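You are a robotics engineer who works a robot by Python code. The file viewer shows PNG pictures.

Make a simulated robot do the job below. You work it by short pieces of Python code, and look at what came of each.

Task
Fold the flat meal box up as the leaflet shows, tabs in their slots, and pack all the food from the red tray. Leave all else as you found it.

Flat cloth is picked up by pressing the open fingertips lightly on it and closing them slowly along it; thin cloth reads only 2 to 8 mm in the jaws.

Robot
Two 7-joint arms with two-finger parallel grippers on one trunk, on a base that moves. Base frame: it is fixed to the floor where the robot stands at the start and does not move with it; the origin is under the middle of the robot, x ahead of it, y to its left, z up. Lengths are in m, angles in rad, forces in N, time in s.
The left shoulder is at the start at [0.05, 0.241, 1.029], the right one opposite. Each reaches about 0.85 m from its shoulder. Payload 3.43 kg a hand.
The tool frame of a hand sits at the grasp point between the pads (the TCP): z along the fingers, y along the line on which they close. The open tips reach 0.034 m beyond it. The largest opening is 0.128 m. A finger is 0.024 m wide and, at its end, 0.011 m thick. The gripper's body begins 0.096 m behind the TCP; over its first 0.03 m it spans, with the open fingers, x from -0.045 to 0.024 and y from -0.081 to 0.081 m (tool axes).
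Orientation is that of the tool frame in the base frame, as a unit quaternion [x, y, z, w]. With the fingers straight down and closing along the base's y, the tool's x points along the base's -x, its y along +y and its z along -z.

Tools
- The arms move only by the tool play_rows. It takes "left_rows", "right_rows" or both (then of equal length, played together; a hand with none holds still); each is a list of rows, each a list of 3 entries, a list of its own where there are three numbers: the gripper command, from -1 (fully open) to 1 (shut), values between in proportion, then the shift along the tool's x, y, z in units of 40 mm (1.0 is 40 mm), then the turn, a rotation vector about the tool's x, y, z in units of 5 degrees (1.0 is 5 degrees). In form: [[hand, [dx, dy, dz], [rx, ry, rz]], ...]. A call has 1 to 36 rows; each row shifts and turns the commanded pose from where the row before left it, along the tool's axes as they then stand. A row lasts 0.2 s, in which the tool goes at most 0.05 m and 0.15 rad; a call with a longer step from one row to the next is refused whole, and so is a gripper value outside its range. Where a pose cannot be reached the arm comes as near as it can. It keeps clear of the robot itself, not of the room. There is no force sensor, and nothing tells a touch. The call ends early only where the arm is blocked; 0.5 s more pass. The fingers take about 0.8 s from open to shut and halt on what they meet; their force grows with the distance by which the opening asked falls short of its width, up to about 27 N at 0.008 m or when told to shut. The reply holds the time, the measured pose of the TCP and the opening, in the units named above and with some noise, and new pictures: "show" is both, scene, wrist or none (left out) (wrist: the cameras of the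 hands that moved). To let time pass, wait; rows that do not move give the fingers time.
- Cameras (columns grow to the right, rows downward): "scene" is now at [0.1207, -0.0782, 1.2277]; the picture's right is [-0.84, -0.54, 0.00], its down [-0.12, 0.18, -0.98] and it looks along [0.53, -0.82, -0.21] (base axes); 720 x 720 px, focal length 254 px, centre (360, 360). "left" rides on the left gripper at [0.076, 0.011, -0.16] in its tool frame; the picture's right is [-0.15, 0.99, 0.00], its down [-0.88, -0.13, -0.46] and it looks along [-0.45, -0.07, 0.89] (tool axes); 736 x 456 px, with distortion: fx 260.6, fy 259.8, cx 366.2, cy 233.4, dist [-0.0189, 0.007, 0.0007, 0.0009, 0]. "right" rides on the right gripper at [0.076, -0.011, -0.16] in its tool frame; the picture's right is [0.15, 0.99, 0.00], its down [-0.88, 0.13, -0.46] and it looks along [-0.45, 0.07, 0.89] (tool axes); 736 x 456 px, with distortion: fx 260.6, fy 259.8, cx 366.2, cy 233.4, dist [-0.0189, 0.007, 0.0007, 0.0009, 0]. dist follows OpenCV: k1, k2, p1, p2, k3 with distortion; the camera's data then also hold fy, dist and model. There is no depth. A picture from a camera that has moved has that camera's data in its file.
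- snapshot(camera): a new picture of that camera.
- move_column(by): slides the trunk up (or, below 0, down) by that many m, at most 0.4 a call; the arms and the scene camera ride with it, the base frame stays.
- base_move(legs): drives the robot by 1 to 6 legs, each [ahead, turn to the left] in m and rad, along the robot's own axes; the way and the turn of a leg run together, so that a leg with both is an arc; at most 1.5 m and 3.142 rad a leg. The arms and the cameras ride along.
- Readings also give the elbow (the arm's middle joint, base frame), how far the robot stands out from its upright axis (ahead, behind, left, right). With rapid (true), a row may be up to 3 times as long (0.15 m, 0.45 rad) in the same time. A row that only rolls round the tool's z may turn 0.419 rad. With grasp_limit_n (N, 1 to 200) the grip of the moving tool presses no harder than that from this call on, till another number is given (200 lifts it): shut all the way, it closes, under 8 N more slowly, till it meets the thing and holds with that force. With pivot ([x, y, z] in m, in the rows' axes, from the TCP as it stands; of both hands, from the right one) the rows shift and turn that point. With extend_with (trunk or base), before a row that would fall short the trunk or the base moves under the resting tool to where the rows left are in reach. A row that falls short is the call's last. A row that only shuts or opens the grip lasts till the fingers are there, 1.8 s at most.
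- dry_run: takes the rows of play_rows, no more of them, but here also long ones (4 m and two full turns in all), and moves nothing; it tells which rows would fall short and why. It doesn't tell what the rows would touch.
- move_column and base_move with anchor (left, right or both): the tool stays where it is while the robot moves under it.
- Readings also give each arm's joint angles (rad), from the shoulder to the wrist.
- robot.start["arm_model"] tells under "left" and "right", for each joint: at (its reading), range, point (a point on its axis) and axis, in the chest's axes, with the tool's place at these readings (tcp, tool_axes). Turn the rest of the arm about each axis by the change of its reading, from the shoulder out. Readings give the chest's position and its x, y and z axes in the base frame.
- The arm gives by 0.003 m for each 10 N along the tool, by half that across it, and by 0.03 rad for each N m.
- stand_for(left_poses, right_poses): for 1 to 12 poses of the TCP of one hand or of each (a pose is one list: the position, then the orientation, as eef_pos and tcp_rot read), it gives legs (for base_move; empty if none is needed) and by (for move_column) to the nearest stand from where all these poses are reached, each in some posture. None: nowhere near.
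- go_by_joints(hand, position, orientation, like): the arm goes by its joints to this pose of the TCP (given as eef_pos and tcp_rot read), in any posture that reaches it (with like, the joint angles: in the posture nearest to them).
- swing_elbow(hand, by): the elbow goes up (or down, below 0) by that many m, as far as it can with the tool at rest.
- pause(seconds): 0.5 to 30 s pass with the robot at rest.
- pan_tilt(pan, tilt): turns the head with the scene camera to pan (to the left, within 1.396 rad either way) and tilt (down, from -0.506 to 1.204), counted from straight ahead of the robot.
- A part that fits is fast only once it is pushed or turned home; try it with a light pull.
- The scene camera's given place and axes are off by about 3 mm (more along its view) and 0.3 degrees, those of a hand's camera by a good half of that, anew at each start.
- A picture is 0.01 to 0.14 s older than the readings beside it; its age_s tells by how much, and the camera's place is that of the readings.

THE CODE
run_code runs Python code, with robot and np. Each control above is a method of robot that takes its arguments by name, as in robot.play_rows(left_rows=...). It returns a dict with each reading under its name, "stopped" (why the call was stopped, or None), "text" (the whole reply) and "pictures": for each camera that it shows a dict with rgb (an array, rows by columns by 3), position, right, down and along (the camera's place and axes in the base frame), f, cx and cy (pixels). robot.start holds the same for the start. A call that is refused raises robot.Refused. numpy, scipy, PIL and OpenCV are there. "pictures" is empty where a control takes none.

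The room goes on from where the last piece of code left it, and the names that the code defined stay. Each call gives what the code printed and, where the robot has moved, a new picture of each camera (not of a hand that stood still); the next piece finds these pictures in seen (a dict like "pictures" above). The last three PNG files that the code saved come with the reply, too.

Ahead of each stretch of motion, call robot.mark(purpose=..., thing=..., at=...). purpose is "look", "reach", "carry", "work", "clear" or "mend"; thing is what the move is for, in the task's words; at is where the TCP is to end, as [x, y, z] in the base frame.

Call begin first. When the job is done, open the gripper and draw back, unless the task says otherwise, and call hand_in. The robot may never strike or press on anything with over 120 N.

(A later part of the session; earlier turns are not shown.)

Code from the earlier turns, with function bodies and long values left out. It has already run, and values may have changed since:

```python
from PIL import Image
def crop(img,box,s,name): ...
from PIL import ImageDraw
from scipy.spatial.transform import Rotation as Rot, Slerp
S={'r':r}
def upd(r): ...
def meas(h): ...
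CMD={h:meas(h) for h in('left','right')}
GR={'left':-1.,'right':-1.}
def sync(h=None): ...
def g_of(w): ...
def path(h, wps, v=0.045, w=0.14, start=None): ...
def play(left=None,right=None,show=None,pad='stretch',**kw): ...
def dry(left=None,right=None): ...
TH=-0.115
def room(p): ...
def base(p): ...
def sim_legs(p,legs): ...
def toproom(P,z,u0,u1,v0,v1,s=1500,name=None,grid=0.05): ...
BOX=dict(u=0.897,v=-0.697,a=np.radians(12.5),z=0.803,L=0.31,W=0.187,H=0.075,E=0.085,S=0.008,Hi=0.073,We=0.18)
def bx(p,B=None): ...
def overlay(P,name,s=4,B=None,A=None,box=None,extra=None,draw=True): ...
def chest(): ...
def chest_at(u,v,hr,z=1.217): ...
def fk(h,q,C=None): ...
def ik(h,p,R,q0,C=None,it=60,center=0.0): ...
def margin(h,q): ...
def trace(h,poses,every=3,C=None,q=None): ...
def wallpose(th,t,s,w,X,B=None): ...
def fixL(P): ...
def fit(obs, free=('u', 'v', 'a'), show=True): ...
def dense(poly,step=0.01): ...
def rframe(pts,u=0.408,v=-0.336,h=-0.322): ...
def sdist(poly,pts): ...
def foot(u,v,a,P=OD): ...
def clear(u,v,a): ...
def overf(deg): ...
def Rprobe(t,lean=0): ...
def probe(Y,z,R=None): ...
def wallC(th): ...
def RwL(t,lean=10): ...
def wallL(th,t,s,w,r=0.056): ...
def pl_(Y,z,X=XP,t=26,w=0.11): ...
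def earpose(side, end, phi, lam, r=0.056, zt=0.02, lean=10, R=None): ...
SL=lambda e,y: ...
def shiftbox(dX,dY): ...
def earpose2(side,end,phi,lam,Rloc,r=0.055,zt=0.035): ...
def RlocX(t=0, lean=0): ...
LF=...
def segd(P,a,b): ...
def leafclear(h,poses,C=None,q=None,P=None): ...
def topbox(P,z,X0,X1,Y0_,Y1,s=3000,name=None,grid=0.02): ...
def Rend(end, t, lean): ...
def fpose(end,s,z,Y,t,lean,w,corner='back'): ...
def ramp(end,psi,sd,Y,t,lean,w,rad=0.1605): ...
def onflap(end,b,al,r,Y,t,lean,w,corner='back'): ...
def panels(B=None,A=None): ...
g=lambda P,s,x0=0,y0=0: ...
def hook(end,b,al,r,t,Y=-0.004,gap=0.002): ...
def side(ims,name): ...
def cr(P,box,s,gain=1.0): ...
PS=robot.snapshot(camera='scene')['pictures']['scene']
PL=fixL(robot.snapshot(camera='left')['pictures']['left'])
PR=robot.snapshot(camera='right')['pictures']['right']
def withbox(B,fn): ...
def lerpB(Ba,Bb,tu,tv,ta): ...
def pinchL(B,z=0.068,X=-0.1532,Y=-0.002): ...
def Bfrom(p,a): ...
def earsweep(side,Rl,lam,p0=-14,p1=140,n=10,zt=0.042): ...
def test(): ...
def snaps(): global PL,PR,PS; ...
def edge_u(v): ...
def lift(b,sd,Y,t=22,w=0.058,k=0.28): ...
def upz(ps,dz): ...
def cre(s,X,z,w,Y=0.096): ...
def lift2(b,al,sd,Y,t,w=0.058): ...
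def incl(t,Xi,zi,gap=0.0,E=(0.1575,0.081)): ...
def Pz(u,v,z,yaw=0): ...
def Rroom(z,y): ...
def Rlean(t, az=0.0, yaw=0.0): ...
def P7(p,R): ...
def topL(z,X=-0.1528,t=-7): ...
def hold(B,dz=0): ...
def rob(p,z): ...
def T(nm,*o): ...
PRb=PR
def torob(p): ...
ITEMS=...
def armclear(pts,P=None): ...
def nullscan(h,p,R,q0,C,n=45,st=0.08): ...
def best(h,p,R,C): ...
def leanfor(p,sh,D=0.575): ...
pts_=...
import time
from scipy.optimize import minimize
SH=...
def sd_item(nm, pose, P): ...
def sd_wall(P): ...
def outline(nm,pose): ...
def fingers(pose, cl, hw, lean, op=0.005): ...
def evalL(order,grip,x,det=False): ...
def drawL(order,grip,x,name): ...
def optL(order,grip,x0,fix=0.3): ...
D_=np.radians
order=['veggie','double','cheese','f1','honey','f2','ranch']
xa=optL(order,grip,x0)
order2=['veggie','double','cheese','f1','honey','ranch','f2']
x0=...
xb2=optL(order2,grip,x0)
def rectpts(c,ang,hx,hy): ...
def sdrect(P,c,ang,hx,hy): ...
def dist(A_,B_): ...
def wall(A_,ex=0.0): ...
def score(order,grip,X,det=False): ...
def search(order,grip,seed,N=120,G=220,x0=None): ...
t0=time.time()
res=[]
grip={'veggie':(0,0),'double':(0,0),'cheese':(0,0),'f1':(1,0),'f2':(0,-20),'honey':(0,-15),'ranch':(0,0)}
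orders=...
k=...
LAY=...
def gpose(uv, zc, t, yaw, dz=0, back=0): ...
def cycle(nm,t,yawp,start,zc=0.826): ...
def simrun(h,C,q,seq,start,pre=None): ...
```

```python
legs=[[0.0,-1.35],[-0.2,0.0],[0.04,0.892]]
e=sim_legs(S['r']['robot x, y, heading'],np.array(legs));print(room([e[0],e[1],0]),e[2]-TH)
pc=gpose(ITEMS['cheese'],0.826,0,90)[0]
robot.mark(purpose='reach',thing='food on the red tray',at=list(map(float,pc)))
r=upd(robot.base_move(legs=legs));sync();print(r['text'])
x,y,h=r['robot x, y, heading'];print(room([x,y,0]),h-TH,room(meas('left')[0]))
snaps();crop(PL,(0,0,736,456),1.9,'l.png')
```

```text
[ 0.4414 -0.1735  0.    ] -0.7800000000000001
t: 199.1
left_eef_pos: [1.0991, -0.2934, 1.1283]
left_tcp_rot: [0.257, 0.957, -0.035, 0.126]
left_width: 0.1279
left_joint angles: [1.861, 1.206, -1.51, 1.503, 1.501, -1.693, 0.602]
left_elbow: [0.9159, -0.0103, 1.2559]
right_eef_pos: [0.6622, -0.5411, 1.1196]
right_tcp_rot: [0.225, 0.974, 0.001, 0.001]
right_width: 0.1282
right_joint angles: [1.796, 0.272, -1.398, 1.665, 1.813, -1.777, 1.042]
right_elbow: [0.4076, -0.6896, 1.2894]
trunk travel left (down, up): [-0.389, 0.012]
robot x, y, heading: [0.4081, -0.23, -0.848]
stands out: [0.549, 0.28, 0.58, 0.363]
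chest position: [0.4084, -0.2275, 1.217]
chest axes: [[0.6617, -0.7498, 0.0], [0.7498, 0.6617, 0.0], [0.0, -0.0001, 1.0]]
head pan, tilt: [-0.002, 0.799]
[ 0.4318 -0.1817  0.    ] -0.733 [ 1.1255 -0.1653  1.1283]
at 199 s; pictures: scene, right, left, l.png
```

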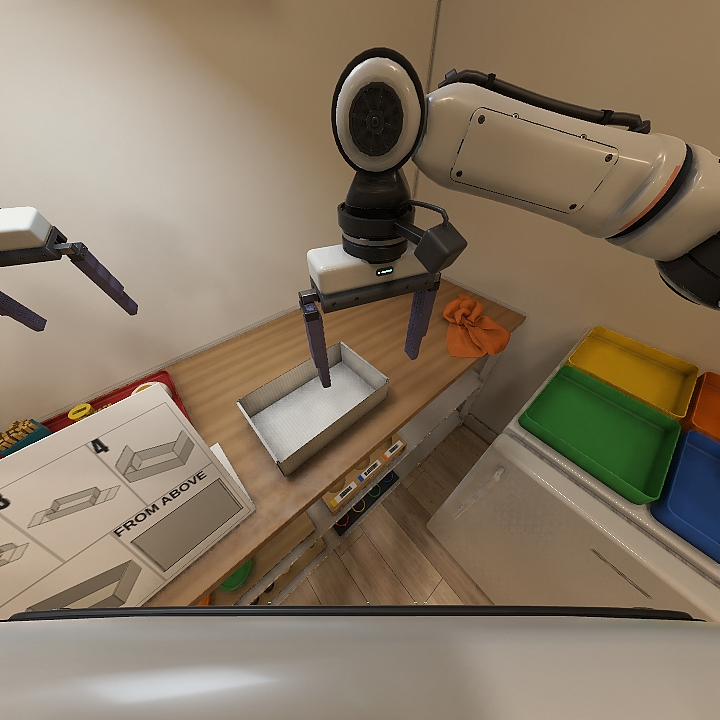

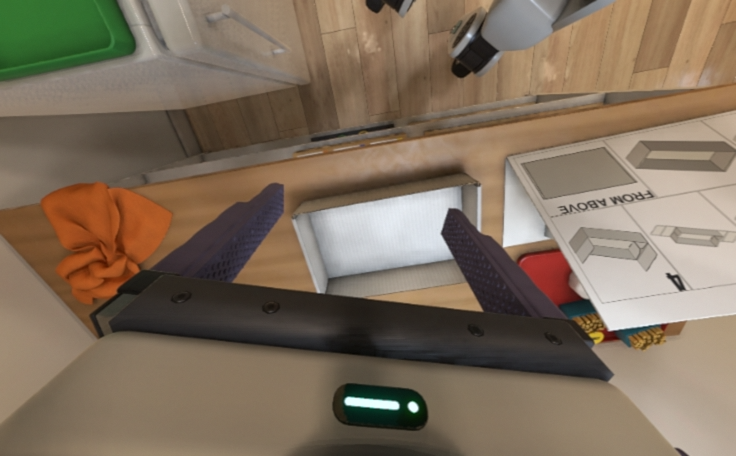

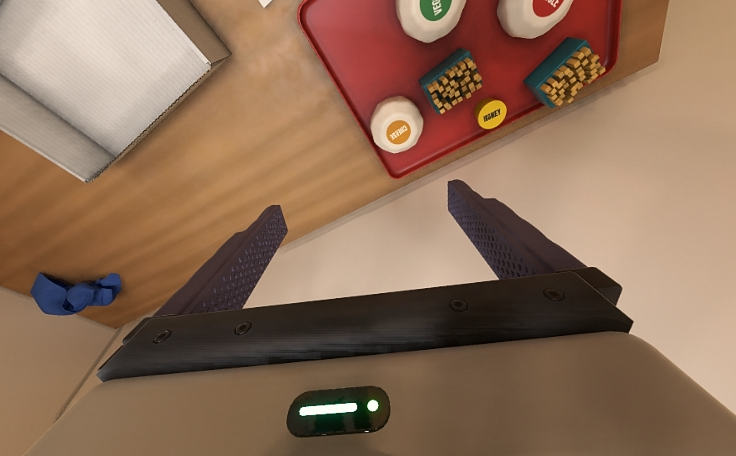

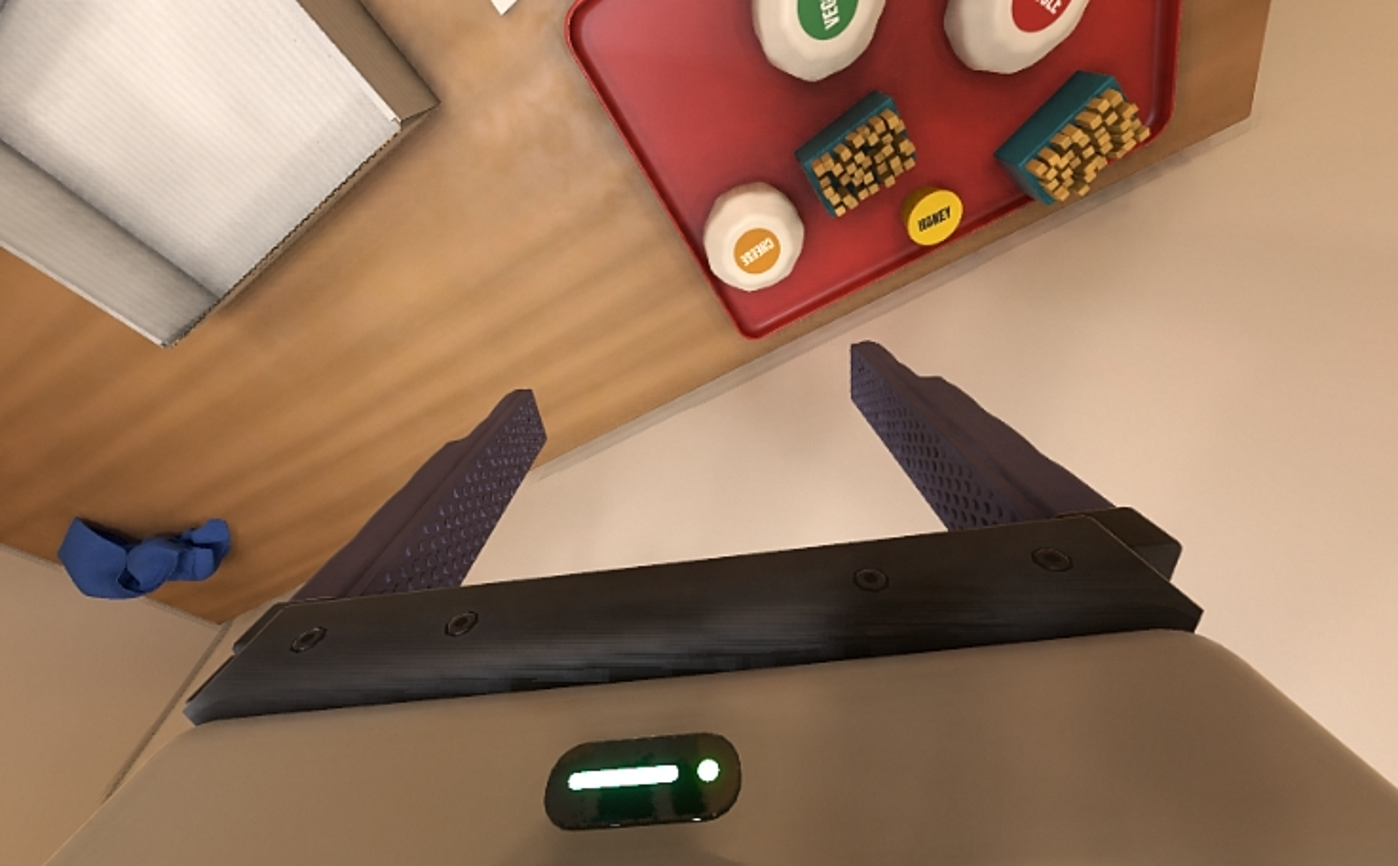

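```python
PLc,PRc,PSc=PL,PR,PS
crop(PLc,(360,20,620,165),5.4,'l.png');c_=g(PLc,5.4,360,20)
toproom(PLc,0.846,1.08,1.34,-0.2,0.2,s=3200,name='t.png',grid=0.02)
gl=overlay(PLc,'a.png',s=4.5,box=(0,0,250,200))
```

```text
a.png box (0, 0, 250, 200) scale 4.5
at 199 s; pictures: l.png, t.png, a.png
```

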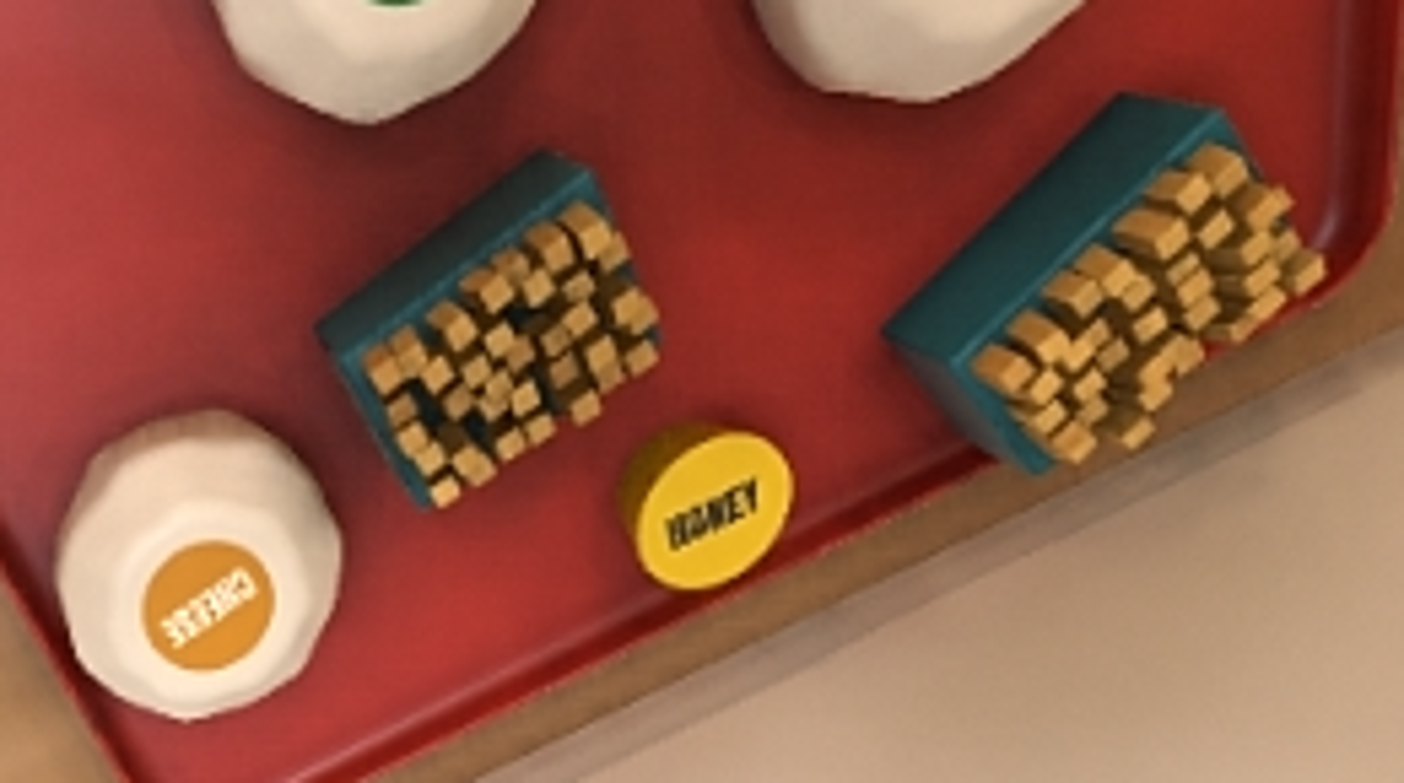

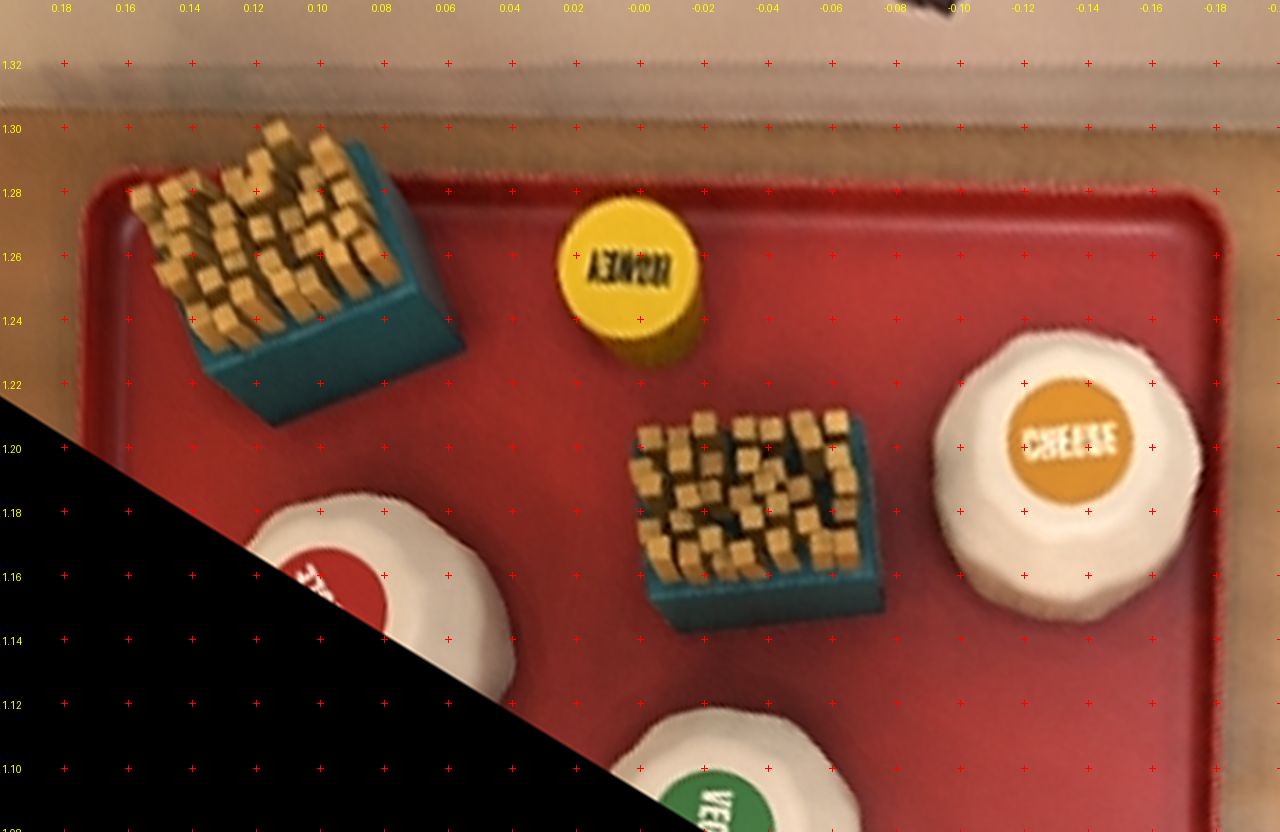

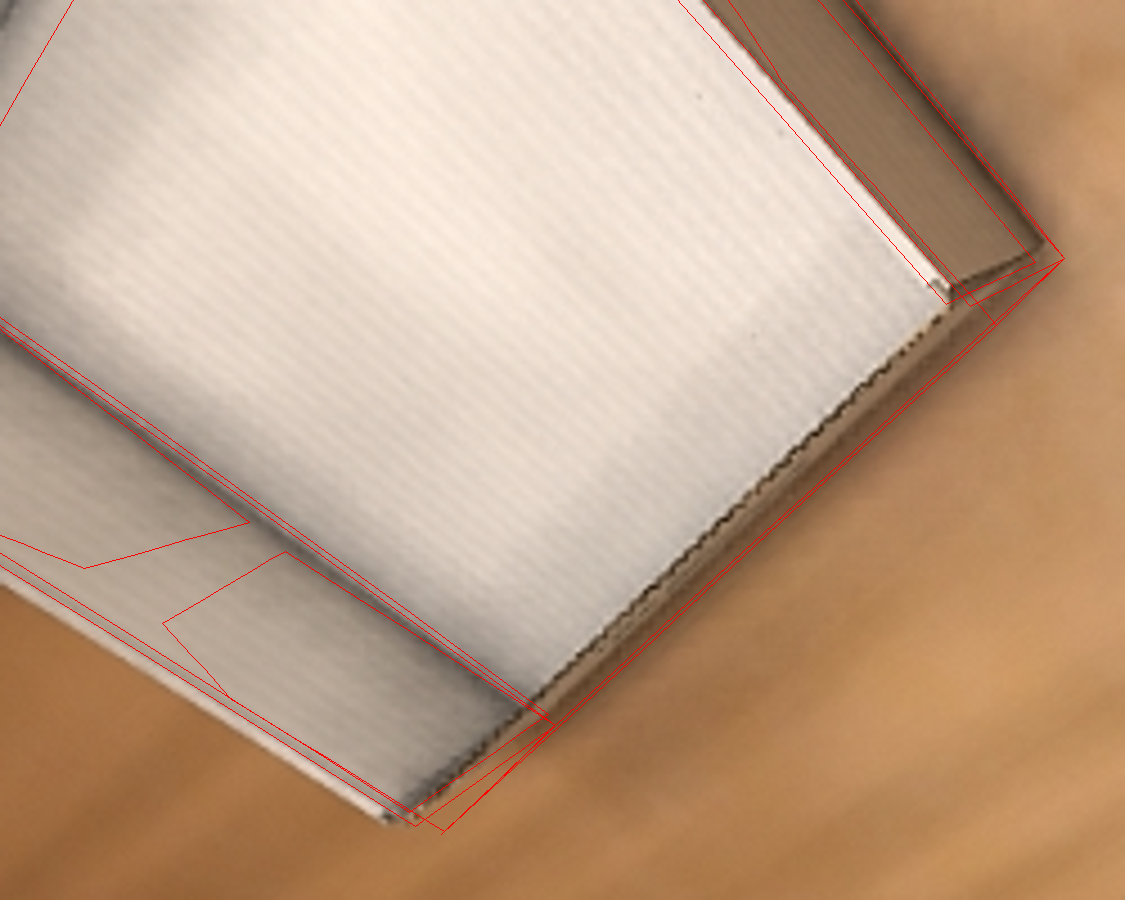

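```python
ITEMS.update(f2=(1.2595,0.113),f1=(1.183,-0.035),honey=(1.2635,0.007),cheese=(1.199,-0.1335))
glc=gl
grc=overlay(PRc,'r.png',s=6,box=(280,165,490,305),draw=False);gsc=overlay(PSc,'s.png',s=7,box=(228,335,398,485),draw=False);grb=overlay(PRb,'b.png',s=6,box=(272,132,492,292),draw=False)
```

```text
r.png box (280, 165, 490, 305) scale 6
s.png box (228, 335, 398, 485) scale 6.667
b.png box (272, 132, 492, 292) scale 5.909
at 199 s; pictures: r.png, s.png, b.png
```

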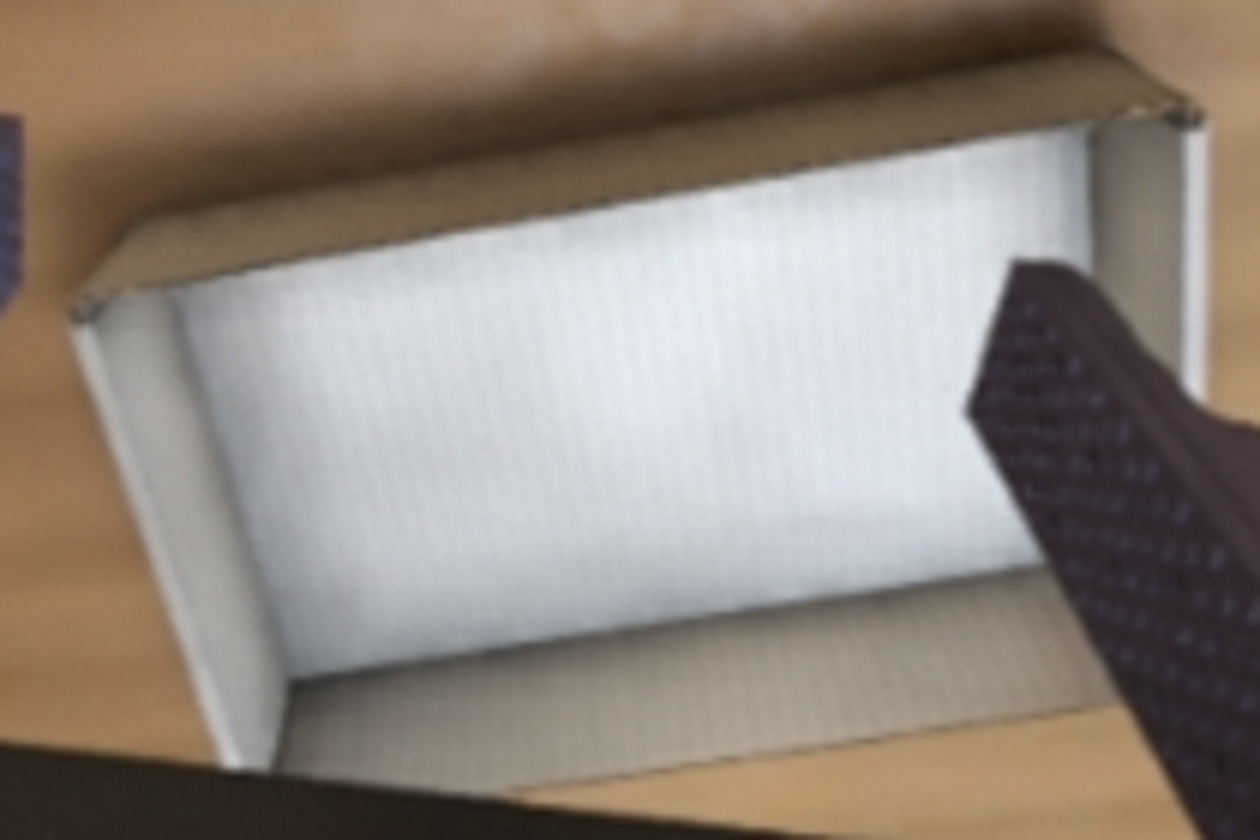

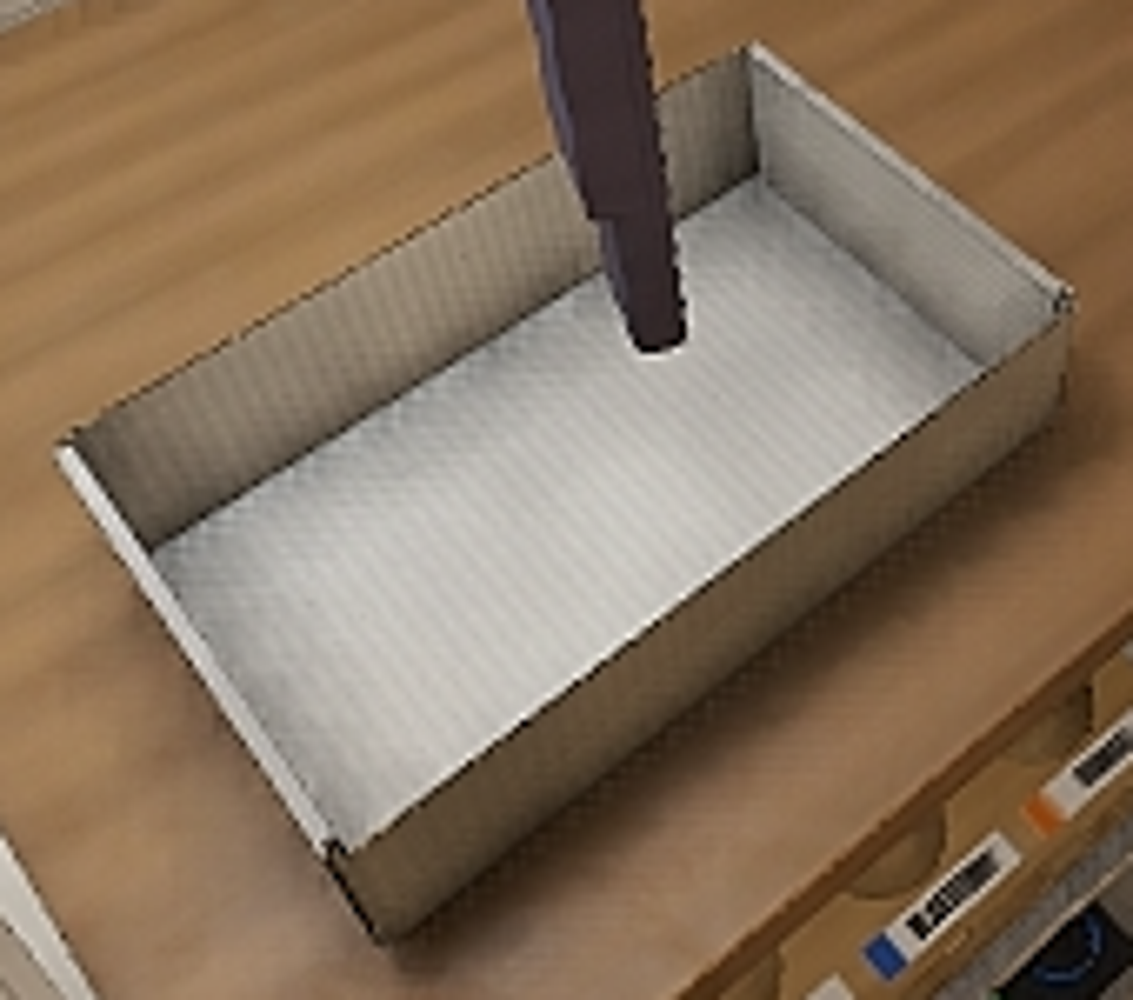

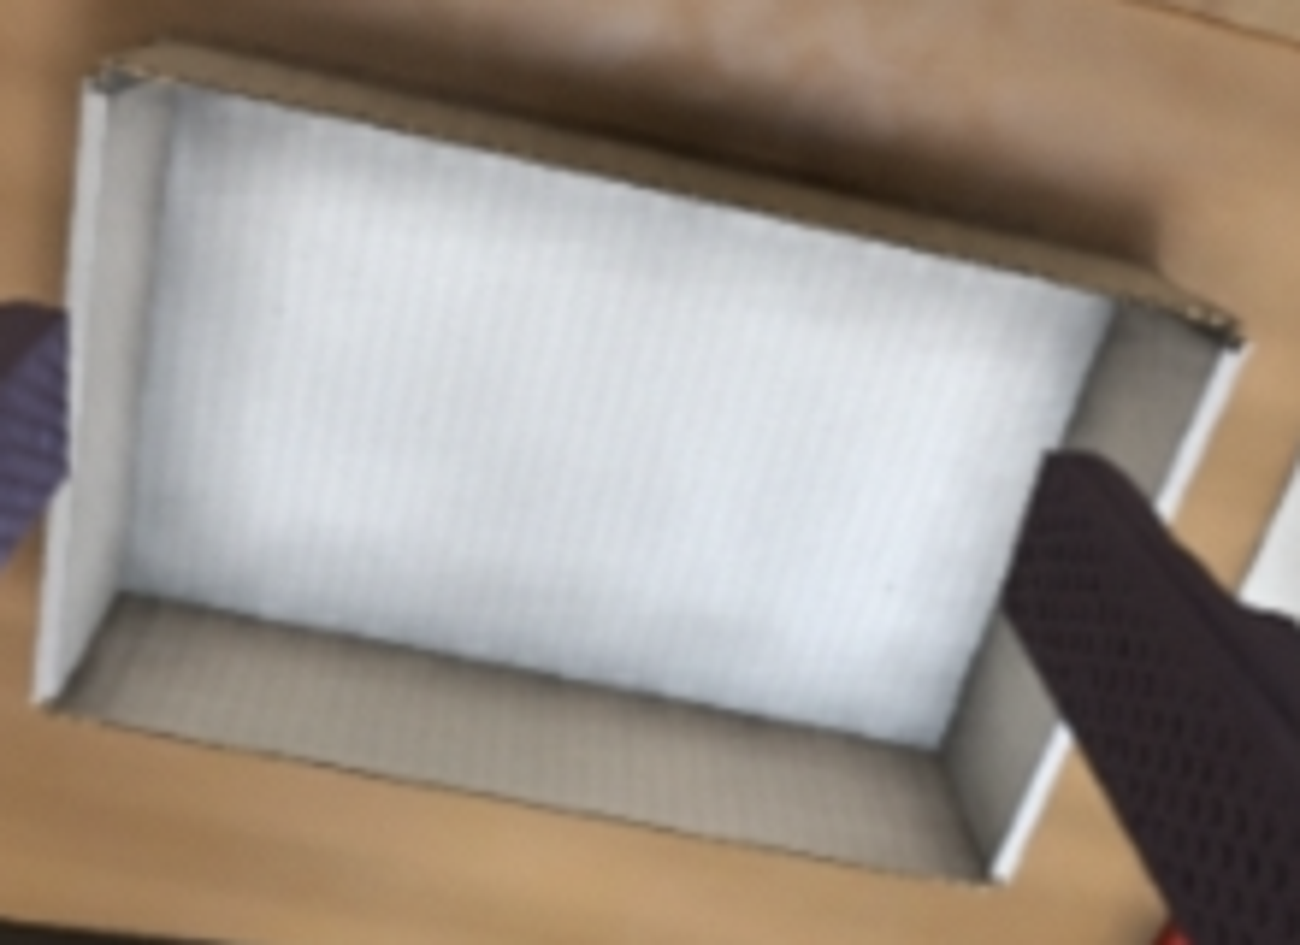

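```python
IN=lambda e,s:[e*0.1505,s*0.0937,0.0];OUT=lambda e,s:[e*0.1555,s*0.0953,-0.001]
obs=[(grc(291,681),IN(1,1)),(grc(140,222),OUT(1,-1)),(grc(1100,47),OUT(-1,-1)),(grc(80,297),('N',2)),(grc(1195,103),('N',3)),(grc(1100,707),('F',2,3)),(grc(520,790),('F',2,3)),(grc(1040,563),[IN(-1,1),IN(1,1)]),
(grb(122,593),IN(1,1)),(grb(942,751),IN(-1,1)),(grb(160,40),OUT(1,-1)),(grb(1155,268),OUT(-1,-1)),(grb(102,63),('N',2)),(grb(1238,322),('N',3)),(grb(45,709),('F',2)),(grb(995,883),('F',3)),
(glc(1045,242),OUT(-1,1)),(glc(952,310),('F',3)),(glc(408,818),('F',2)),(glc(200,470),[IN(1,-1),IN(1,1)]),
(gsc(760,176),IN(1,1)),(gsc(385,946),OUT(-1,-1)),(gsc(72,432),('F',3)),(gsc(748,44),('F',2)),(gsc(338,857),('N',3)),(gsc(1070,312),('N',2))]
fit(obs,('u','v','a','F','N'))
fit(obs[16:20]+obs[:8],('u','v','a','F','N'))
fit(obs,('u','v','a','F','N'),)
C=chest();print(room(C[0]),room(fk('left',S['r']['left_joint angles'])[2][1]))
```

```text
{'u': 0.8897, 'v': -0.4479, 'a': -0.0028, 'F': 88.2381, 'N': 87.1755} yaw deg -0.16 res [-0.2 -0.  -1.7 -0.6  0.2 -0.7 -2.   1.1  0.3  0.2  0.5  0.2  0.3 -0.9
 -0.1 -1.4  0.1  0.  -0.9 -1.6 -0.9 -1.5  0.2  1.1  1.  -1.1  0.4 -0.1
  1.   1.1  2.   1.7 -1.6 -0.3  0.4  0.6 -0.6  0.3 -0.3  2.1 -3.1  2.2
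  0.4  0.4 -0.7  2.   1.6 -0.6]
{'u': 0.889, 'v': -0.4477, 'a': -0.0032, 'F': 87.5567, 'N': 87.3122} yaw deg -0.18 res [ 0.8  1.5  1.9 -1.5 -0.2  0.4  0.7 -0.2 -0.3 -1.7 -0.9  0.3 -1.1 -1.9
  0.8  0.4 -0.1  0.5  0.1  0.1]
{'u': 0.8897, 'v': -0.4479, 'a': -0.0028, 'F': 88.2381, 'N': 87.1755} yaw deg -0.16 res [-0.2 -0.  -1.7 -0.6  0.2 -0.7 -2.   1.1  0.3  0.2  0.5  0.2  0.3 -0.9
 -0.1 -1.4  0.1  0.  -0.9 -1.6 -0.9 -1.5  0.2  1.1  1.  -1.1  0.4 -0.1
  1.   1.1  2.   1.7 -1.6 -0.3  0.4  0.6 -0.6  0.3 -0.3  2.1 -3.1  2.2
  0.4  0.4 -0.7  2.   1.6 -0.6]
[ 0.4318 -0.1791  1.217 ] [ 0.6303 -0.0333  1.217 ]
at 199 s; pictures: none, as the robot has not moved
```

```python
BOX.update(u=0.8894,v=-0.4478,a=-0.003)
for k in('cheese','veggie','double'): SH[k]=('c',0.043,0.052)
for k in('f1','f2'): SH[k]=('b',0.0367,0.0245,0.065)
def wall(A_,ex=0.0):
    ex=ex*0.7
    if A_[0]=='c': return np.minimum(0.1495-np.abs(A_[1][:,0]),0.0935+ex-np.abs(A_[1][:,1]))-A_[2]
    P=rectpts(*A_[1:]);return np.minimum(0.1495-np.abs(P[...,0]),0.0935+ex-np.abs(P[...,1])).min(1)
order=['cheese','veggie','double','honey','f2','f1','ranch']
grip={'veggie':(0,0),'double':(0,0),'cheese':(0,0),'f1':(1,0),'f2':(0,-22),'honey':(0,-17),'ranch':(0,0)}
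base0=[-0.0322,-0.0426,D_(-27),-0.0985,0.0239,D_(89),0.0431,0.0414,D_(8),-0.0295,0.0464,D_(-90),0.1173,0.0324,D_(-90),0.0962,-0.0493,0,0.0414,-0.0459,D_(90)]
alt=list(base0);alt[9:12]=[-0.105,-0.06,0];alt[3:6]=[-0.09,0.035,D_(30)];alt[0:3]=[-0.025,-0.04,0];alt[6:9]=[0.035,0.04,0]
out=[]
for nm,o,x0 in(('base',order,base0),('alt',['honey','cheese','veggie','double','f2','f1','ranch'],alt[9:12]+alt[:9]+alt[12:])):
    b=max((search(o,grip,s,N=100,G=120,x0=x0) for s in range(3)),key=lambda r_:r_[0]);print(nm,round(b[0],4));score(o,grip,b[1][None],True);drawL(o,grip,b[1],nm+'.png');out.append((o,b[1]))
```

```text
base 0.0047
   cheese [-0.033  -0.0428] 11 item 0.0077 fingers 0.0285
   veggie [-0.0997  0.0233] 64 item 0.0068 fingers 0.0104
   double [0.0433 0.0424] 12 item 0.0081 fingers 0.0231
   honey [-0.0298  0.0449] -90 item 0.0071 fingers 0.0077
   f2 [0.1179 0.0315] -90 item 0.0071 fingers 0.0074
   f1 [ 0.0968 -0.0494] 0 item 0.0074 fingers 0.0082
   ranch [ 0.0411 -0.0446] 90 item 0.0081 fingers 0.008
alt 0.0048
   honey [-0.0992 -0.0568] 0 item 0.0137 fingers 0.0073
   cheese [-0.0291 -0.0361] -29 item 0.0072 fingers 0.0168
   veggie [-0.0816  0.0419] 33 item 0.008 fingers 0.0086
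   double [0.0273 0.0423] -27 item 0.0082 fingers 0.0127
   f2 [0.1107 0.0314] -90 item 0.0143 fingers 0.0075
   f1 [ 0.098  -0.0494] 0 item 0.0074 fingers 0.007
   ranch [ 0.0435 -0.0447] 90 item 0.007 fingers 0.0079
at 199 s; pictures: base.png, alt.png
```

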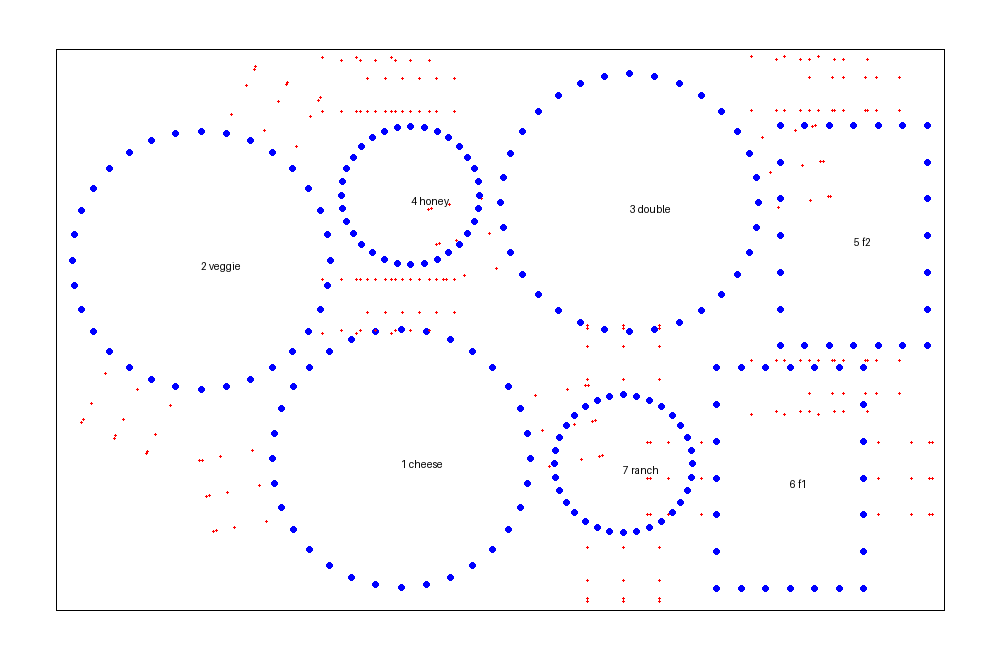

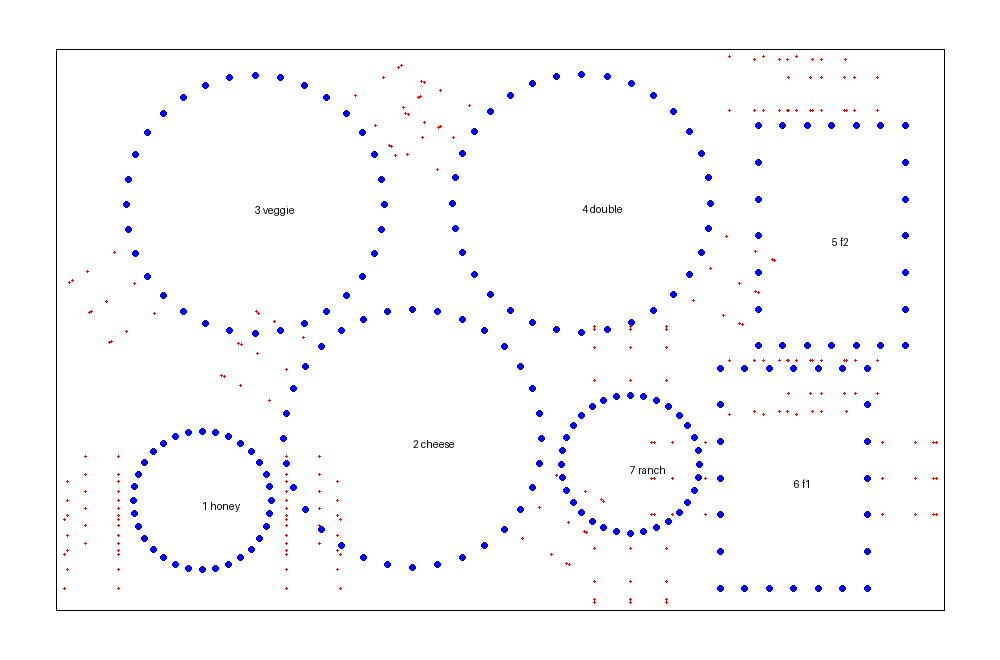

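```python
from scipy.spatial.transform import Slerp
LAY={'honey':(-0.0992,-0.0568,0),'cheese':(-0.0291,-0.0361,-29),'veggie':(-0.0816,0.0419,33),'double':(0.0273,0.0423,-27),'f2':(0.1107,0.0314,-90),'f1':(0.098,-0.0494,0),'ranch':(0.0435,-0.0447,-90)}
def flow(pts,rad,R0_,R1_,g0,g1,s0=0.0,s1=0.0,v0=0.02,v1=0.012,vmax=0.046,gs0=None,gs1=None,Rm=None):
    # rounded polyline; the turn (and the grip change) runs between s0 from the start and s1 before the end
    pts=[np.array(p,float) for p in pts];D=[pts[0]]
    for i in range(1,len(pts)-1):
        a,b,c=pts[i-1:i+2];ra,rb_=rad[i-1] if isinstance(rad[i-1],tuple) else (rad[i-1],)*2
        la,lb=np.linalg.norm(a-b),np.linalg.norm(c-b);pa=b+(a-b)*min(ra/la,1 if i==1 else 0.5);pb=b+(c-b)*min(rb_/lb,1 if i==len(pts)-2 else 0.5)
        D+=list(np.linspace(D[-1],pa,20)[1:]);D+=[(1-t)**2*pa+2*t*(1-t)*b+t*t*pb for t in np.linspace(0,1,25)[1:]]
    D+=list(np.linspace(D[-1],pts[-1],20)[1:]);D=np.array(D);s=np.r_[0,np.cumsum(np.linalg.norm(np.diff(D,axis=0),axis=1)+1e-9)];L_=s[-1]
    sl=Slerp([0,1],Rot.concatenate([R0_,R1_])) if Rm is None else Slerp([0,Rm[0],1],Rot.concatenate([R0_,Rm[1],R1_]))
    ss=np.linspace(0,L_,600);fr=lambda x,a,b:np.clip((x-a)/max(L_-a-b,1e-6),0,1);Rs=sl(fr(ss,s0,s1))
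    vel=np.minimum(vmax,np.minimum(v0+0.6*ss,v1+0.45*(L_-ss)));dt=np.maximum(np.diff(ss)/vel[1:],(Rs[1:]*Rs[:-1].inv()).magnitude()/0.142);T_=np.r_[0,np.cumsum(dt)];n=int(np.ceil(T_[-1]));out=[]
    for t in np.linspace(0,T_[-1],n+1)[1:]:
        x=np.interp(t,T_,ss);gf=fr(x,s0 if gs0 is None else gs0,s1 if gs1 is None else gs1)
        out.append((np.array([np.interp(x,s,D[:,k]) for k in range(3)]),sl([fr(x,s0,s1)])[0],g0+(g1-g0)*gf))
    return out
WALLU=1.325
def simp(Pp,q,nm='',C=None):
    mc=[]
    for p,R,g_ in Pp:
        q,e,pts=ik('left',p,R,q,C);T_=lambda x:room(p+R.apply(x));w=0.032*(1-g_)
        hand=min(segd(LF,T_([-0.01,-0.05,-0.12]),T_([-0.01,0.05,-0.12]))-0.042,segd(LF,T_([0.04,0,-0.17]),T_([0.08,0,-0.165]))-0.03,min(segd(LF,T_([0,s*(w+0.008),0.03]),T_([0,s*(w+0.008),-0.1])) for s in(-1,1))-0.015)
        um=max([T_([x,y,z])[0] for x in(-0.045,0.024) for y in(-0.083,0.083) for z in(-0.096,-0.16)]+[T_([0.1,0,-0.16])[0],T_([0,0,-0.236])[0]+0.05])
        mc.append((armclear(pts),hand,WALLU-um,margin('left',q)[0],-e,room(p)[1],*q))
    mc=np.array(mc);i=mc[:,0].argmin();j=mc[:,1].argmin()
    print(nm,len(Pp),'rows; arm %.3f (v %.2f) hand %.3f (v %.2f) wall %.3f margin %.2f err %.4f'%(mc[i,0],mc[i,5],mc[j,1],mc[j,5],mc[:,2].min(),mc[:,3].min(),mc[:,4].min()),'q',q.round(2));return q
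Zv=np.array([0,0,1.]);VIA=np.array([1.115,-0.30,0.0])
PICK={'honey':(18,0,0.824,0.070),'cheese':(0,-90,0.826,0.112),'veggie':(0,20,0.826,0.112),'double':(0,-10,0.826,0.112),'f2':(22,22,0.836,0.096),'f1':(0,-85.5,0.832,0.072),'ranch':(-15,-35,0.824,0.072)}
def pickpose(nm): t,yw,zc,w=PICK[nm];return gpose(ITEMS[nm],zc,t,yw)
def placepose(nm,off=(0,0),dz=0):
    t,yw,zc,w=PICK[nm];X,Y,yq=LAY[nm];return gpose(room(bx([X+off[0],Y+off[1],0]))[:2],zc-0.002+dz,t,yq+np.degrees(BOX['a']))
def viap(z,nm): return base([max(VIA[0],0.45*ITEMS[nm][0]+0.6),VIA[1],z])
def toitem(nm,st,H=0.10):
    p,R=pickpose(nm);z=p[2]+H;return flow([st[0],[st[0][0],st[0][1],z+0.01],viap(z+0.01,nm),p+H*Zv,p],[(0.025,0.05),0.12,(0.05,0.04)],st[1],R,st[2],g_of(PICK[nm][3]),s0=0.085,s1=0.08,v0=0.018,gs0=0.09,gs1=0.16)
def tobox(nm,H=0.105):
    p,R=pickpose(nm);p1,R1_=placepose(nm);z=p[2]+H
    return flow([p,p+H*Zv,viap(z,nm),[p1[0],p1[1],z-0.005]],[(0.03,0.04),0.12],R,R1_,1.0,1.0,s0=0.07,s1=0.0,v0=0.015,v1=0.025)
def swing(q,p,R,q3,C=None):
    o=nullscan('left',p,R,q,C);return min(o,key=lambda a:abs(a[0][2]-q3))
st=(CMD['left'][0],CMD['left'][1],GR['left']);p,R=pickpose('honey')
P0_=flow([st[0],p+0.11*Zv,p],[(0.12,0.05)],st[1],R,st[2],g_of(0.07),s1=0.08)
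for q3 in(-1.51,-1.9,-2.1):
    q,pts=swing(S['r']['left_joint angles'],st[0],st[1],q3);print('== swing',q.round(2),pts[3][2].round(3));cur=P0_
    for nm in LAY:
        if nm!='honey': cur=toitem(nm,(pl_[0],pl_[1],0.0))
        pl_=placepose(nm);Tb=tobox(nm)
        q=simp(cur,q,nm+' reach');q=simp(Tb+path('left',[(pl_[0],pl_[1],1.0)],start=Tb[-1]),q,nm+' carry')
```

```text
== swing [ 1.86  1.21 -1.51  1.5   1.5  -1.69  0.6 ] 1.255
honey reach 11 rows; arm 0.035 (v 0.01) hand 0.141 (v -0.05) wall 0.054 margin 0.35 err -0.0001 q [ 1.25  1.17 -1.67  0.82  1.62 -0.91  0.42]
honey carry 20 rows; arm 0.024 (v -0.35) hand 0.018 (v -0.32) wall 0.054 margin 0.36 err -0.0001 q [ 1.33  0.52 -1.83  1.97  0.98 -1.52  2.29]
cheese reach 17 rows; arm 0.036 (v -0.35) hand 0.025 (v -0.31) wall 0.043 margin 0.38 err -0.0001 q [ 1.33  0.85 -1.64  0.62  1.69 -1.29 -1.08]
cheese carry 17 rows; arm 0.028 (v -0.42) hand 0.061 (v -0.36) wall 0.043 margin 0.52 err -0.0000 q [ 1.4   0.44 -1.77  1.54  1.42 -1.3   1.36]
veggie reach 18 rows; arm 0.030 (v -0.02) hand 0.037 (v -0.02) wall 0.173 margin 0.53 err -0.0000 q [ 1.41  1.46 -1.83  1.52  1.57 -1.15  1.15]
veggie carry 16 rows; arm 0.003 (v -0.37) hand 0.035 (v -0.02) wall 0.147 margin 0.54 err -0.0000 q [ 1.4   0.64 -1.76  1.52  1.45 -1.27  2.22]
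double reach 19 rows; arm 0.020 (v -0.37) hand 0.043 (v -0.35) wall 0.118 margin 0.53 err -0.0000 q [ 1.36  1.43 -1.83  1.03  1.8  -1.15  0.11]
double carry 21 rows; arm 0.036 (v -0.48) hand 0.075 (v -0.30) wall 0.118 margin 0.54 err -0.0000 q [ 1.39  0.26 -1.74  1.02  1.53 -1.3   1.03]
f2 reach 22 rows; arm 0.043 (v 0.11) hand 0.100 (v -0.27) wall 0.036 margin 0.52 err -0.0001 q [ 1.34  1.31 -1.86  0.87  1.58 -0.85  0.78]
f2 carry 23 rows; arm 0.027 (v -0.55) hand 0.058 (v -0.40) wall 0.036 margin 0.71 err -0.0001 q [ 1.38  0.31 -1.74  1.11  1.51 -0.9  -0.01]
f1 reach 19 rows; arm 0.040 (v -0.55) hand 0.095 (v -0.44) wall 0.056 margin 0.56 err -0.0000 q [ 1.38  1.14 -1.78  0.89  1.75 -1.23 -1.03]
f1 carry 21 rows; arm 0.060 (v -0.04) hand 0.089 (v -0.33) wall 0.055 margin 0.38 err -0.0000 q [ 1.42 -0.02 -1.82  0.88  1.61 -1.29  1.64]
ranch reach 23 rows; arm 0.026 (v 0.10) hand 0.046 (v 0.10) wall 0.136 margin 0.33 err -0.0000 q [ 1.51  1.56 -2.    1.38  1.65 -1.35 -0.07]
ranch carry 22 rows; arm 0.035 (v 0.10) hand 0.047 (v 0.10) wall 0.114 margin 0.31 err -0.0001 q [ 1.38 -0.09 -1.82  0.72  1.61 -1.54 -0.01]
== swing [ 2.13  1.19 -1.87  1.5   1.61 -1.59  0.6 ] 1.282
honey reach 11 rows; arm 0.049 (v 0.01) hand 0.141 (v -0.05) wall 0.054 margin 0.45 err -0.0001 q [ 1.43  1.15 -2.01  0.82  1.81 -0.83  0.4 ]
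honey carry 20 rows; arm 0.060 (v 0.01) hand 0.018 (v -0.32) wall 0.054 margin 0.43 err -0.0001 q [ 1.57  0.43 -2.1   1.97  1.11 -1.32  2.41]
cheese reach 17 rows; arm 0.051 (v -0.13) hand 0.025 (v -0.31) wall 0.043 margin 0.43 err -0.0001 q [ 1.43  0.83 -1.96  0.62  1.93 -1.21 -1.09]
cheese carry 17 rows; arm 0.064 (v -0.13) hand 0.061 (v -0.36) wall 0.043 margin 0.47 err -0.0001 q [ 1.62  0.36 -2.1   1.54  1.65 -1.07  1.37]
veggie reach 18 rows; arm 0.035 (v -0.02) hand 0.037 (v -0.02) wall 0.173 margin 0.36 err -0.0000 q [ 1.74  1.44 -2.21  1.52  1.62 -1.1   1.15]
veggie carry 16 rows; arm 0.031 (v -0.37) hand 0.035 (v -0.02) wall 0.147 margin 0.37 err -0.0000 q [ 1.66  0.55 -2.17  1.52  1.69 -1.03  2.22]
double reach 19 rows; arm 0.048 (v -0.37) hand 0.043 (v -0.35) wall 0.118 margin 0.35 err -0.0001 q [ 1.65  1.41 -2.21  1.03  1.9  -1.1   0.09]
double carry 21 rows; arm 0.058 (v 0.10) hand 0.075 (v -0.30) wall 0.118 margin 0.36 err -0.0000 q [ 1.57  0.2  -2.12  1.02  1.88 -1.11  1.01]
f2 reach 22 rows; arm 0.055 (v 0.11) hand 0.100 (v -0.27) wall 0.036 margin 0.32 err -0.0001 q [ 1.58  1.28 -2.25  0.87  1.75 -0.78  0.77]
f2 carry 23 rows; arm 0.063 (v -0.55) hand 0.058 (v -0.40) wall 0.036 margin 0.32 err -0.0001 q [ 1.56  0.24 -2.09  1.11  1.82 -0.71 -0.03]
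f1 reach 19 rows; arm 0.067 (v -0.04) hand 0.095 (v -0.44) wall 0.056 margin 0.41 err -0.0000 q [ 1.57  1.1  -2.15  0.89  1.96 -1.14 -1.06]
f1 carry 21 rows; arm 0.077 (v -0.04) hand 0.089 (v -0.33) wall 0.055 margin 0.31 err -0.0000 q [ 1.58 -0.09 -2.17  0.88  1.99 -1.12  1.6 ]
ranch reach 23 rows; arm 0.026 (v 0.10) hand 0.046 (v 0.10) wall 0.136 margin 0.26 err -0.0000 q [ 1.81  1.56 -2.31  1.38  1.65 -1.35 -0.08]
ranch carry 22 rows; arm 0.033 (v 0.10) hand 0.047 (v 0.10) wall 0.114 margin 0.25 err -0.0001 q [ 1.51 -0.15 -2.19  0.72  2.   -1.4  -0.05]
== swing [ 2.31  1.16 -2.12  1.5   1.69 -1.52  0.6 ] 1.303
honey reach 11 rows; arm 0.056 (v 0.01) hand 0.141 (v -0.05) wall 0.054 margin 0.37 err -0.0001 q [ 1.52  1.13 -2.19  0.82  1.91 -0.79  0.39]
honey carry 20 rows; arm 0.067 (v 0.01) hand 0.018 (v -0.32) wall 0.054 margin 0.33 err -0.0001 q [ 1.69  0.36 -2.23  1.97  1.18 -1.19  2.47]
cheese reach 17 rows; arm 0.058 (v -0.13) hand 0.025 (v -0.31) wall 0.043 margin 0.35 err -0.0001 q [ 1.49  0.81 -2.14  0.62  2.07 -1.18 -1.11]
cheese carry 17 rows; arm 0.072 (v -0.13) hand 0.061 (v -0.36) wall 0.043 margin 0.32 err -0.0001 q [ 1.72  0.3  -2.24  1.54  1.77 -0.96  1.35]
veggie reach 18 rows; arm 0.037 (v -0.02) hand 0.037 (v -0.02) wall 0.173 margin 0.24 err -0.0000 q [ 1.84  1.43 -2.33  1.52  1.64 -1.09  1.14]
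veggie carry 16 rows; arm 0.041 (v -0.37) hand 0.035 (v -0.02) wall 0.147 margin 0.24 err -0.0000 q [ 1.74  0.49 -2.3   1.52  1.8  -0.94  2.2 ]
double reach 19 rows; arm 0.053 (v 0.10) hand 0.043 (v -0.35) wall 0.118 margin 0.24 err -0.0001 q [ 1.74  1.4  -2.33  1.03  1.93 -1.09  0.09]
double carry 21 rows; arm 0.060 (v 0.10) hand 0.075 (v -0.30) wall 0.118 margin 0.24 err -0.0001 q [ 1.63  0.15 -2.26  1.02  2.03 -1.04  0.97]
f2 reach 22 rows; arm 0.058 (v 0.11) hand 0.100 (v -0.27) wall 0.036 margin 0.21 err -0.0001 q [ 1.64  1.26 -2.36  0.87  1.8  -0.76  0.76]
f2 carry 23 rows; arm 0.068 (v 0.11) hand 0.058 (v -0.40) wall 0.036 margin 0.21 err -0.0001 q [ 1.62  0.2  -2.23  1.11  1.98 -0.64 -0.07]
f1 reach 19 rows; arm 0.073 (v -0.04) hand 0.095 (v -0.44) wall 0.056 margin 0.29 err -0.0000 q [ 1.63  1.08 -2.27  0.89  2.04 -1.1  -1.08]
f1 carry 21 rows; arm 0.083 (v -0.04) hand 0.089 (v -0.33) wall 0.055 margin 0.28 err -0.0000 q [ 1.62 -0.12 -2.29  0.88  2.12 -1.07  1.57]
ranch reach 23 rows; arm 0.026 (v 0.10) hand 0.046 (v 0.10) wall 0.136 margin 0.17 err -0.0000 q [ 1.9   1.56 -2.39  1.38  1.65 -1.35 -0.08]
ranch carry 22 rows; arm 0.033 (v 0.10) hand 0.047 (v 0.10) wall 0.114 margin 0.18 err -0.0001 q [ 1.55 -0.18 -2.31  0.72  2.13 -1.35 -0.07]
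at 199 s; pictures: none, as the robot has not moved
```

```python
PICK['honey']=(18,0,0.827,0.070);PICK['ranch']=(-15,-35,0.827,0.072)
def vias(z,nm,pl): return [viap(z,nm)]+([base([0.985,-0.395,z])] if room(pl)[1]>-0.39 else [])
def toitem(nm,st,H=0.10,pre=()):
    p,R=pickpose(nm);z=p[2]+H;V=vias(z+0.01,nm,st[0])[::-1]
    return flow([st[0],[st[0][0],st[0][1],z+0.01]]+V+[p+H*Zv,p],[(0.025,0.05)]+[0.12]*len(V)+[(0.05,0.04)],st[1],R,st[2],g_of(PICK[nm][3]),s0=0.085,s1=0.08,v0=0.018,gs0=0.10,gs1=0.16)
def tobox(nm,H=0.105):
    p,R=pickpose(nm);p1,R1_=placepose(nm);z=p[2]+H;V=vias(z,nm,p1)
    return flow([p,p+H*Zv]+V+[[p1[0],p1[1],z-0.005]],[(0.03,0.04)]+[0.12]*len(V),R,R1_,1.0,1.0,s0=0.07,s1=0.0,v0=0.015,v1=0.025)
p,R=pickpose('honey')
robot.mark(purpose='reach',thing='honey dip on the red tray',at=list(map(float,p)))
r=upd(robot.swing_elbow(hand='left',by=0.037));print(r['left_joint angles'],r['left_elbow'])
st=(CMD['left'][0],CMD['left'][1],GR['left'])
P0_=flow([st[0],p+0.11*Zv,p],[(0.12,0.05)],st[1],R,st[2],g_of(0.07),s1=0.08,gs1=0.14)
q=simp(P0_,r['left_joint angles'],'reach');simp(tobox('honey'),q,'carry')
hd=r['robot x, y, heading'][2]
RP=path('right',[(rob([0.37,-0.22],1.12),None,None)],v=0.03)
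dry(P0_,RP)
r=play(left=P0_,right=RP)
snaps();crop(PL,(200,80,540,320),3.6,'l.png')
```

```text
[2.201, 1.187, -1.969, 1.506, 1.635, -1.559, 0.604] [0.9054, -0.0025, 1.2931]
reach 11 rows; arm 0.054 (v 0.01) hand 0.142 (v -0.05) wall 0.054 margin 0.48 err -0.0001 q [ 1.47  1.15 -2.08  0.82  1.84 -0.82  0.4 ]
carry 18 rows; arm 0.065 (v 0.01) hand 0.064 (v -0.37) wall 0.054 margin 0.43 err -0.0001 q [ 1.88  0.45 -2.07  2.08  1.4  -1.34  2.36]
left every row is in reach
right every row is in reach
left at [ 1.2499 -0.138   0.8473] err [-0.2 -0.6  2.2] mm [ 0.1  0.1 -0. ] deg w 0.0698 q [1.506, 1.145, -2.131, 0.831, 1.862, -0.815, 0.405]
right at [ 0.4892 -0.6536  1.1204] err [ 1.3 -0.6  0.4] mm [-0.   0.   0.1] deg w 0.1282 q [1.845, 0.942, -1.415, 2.051, 1.895, -1.822, 0.764]
at 203 s; pictures: scene, right, left, l.png
```

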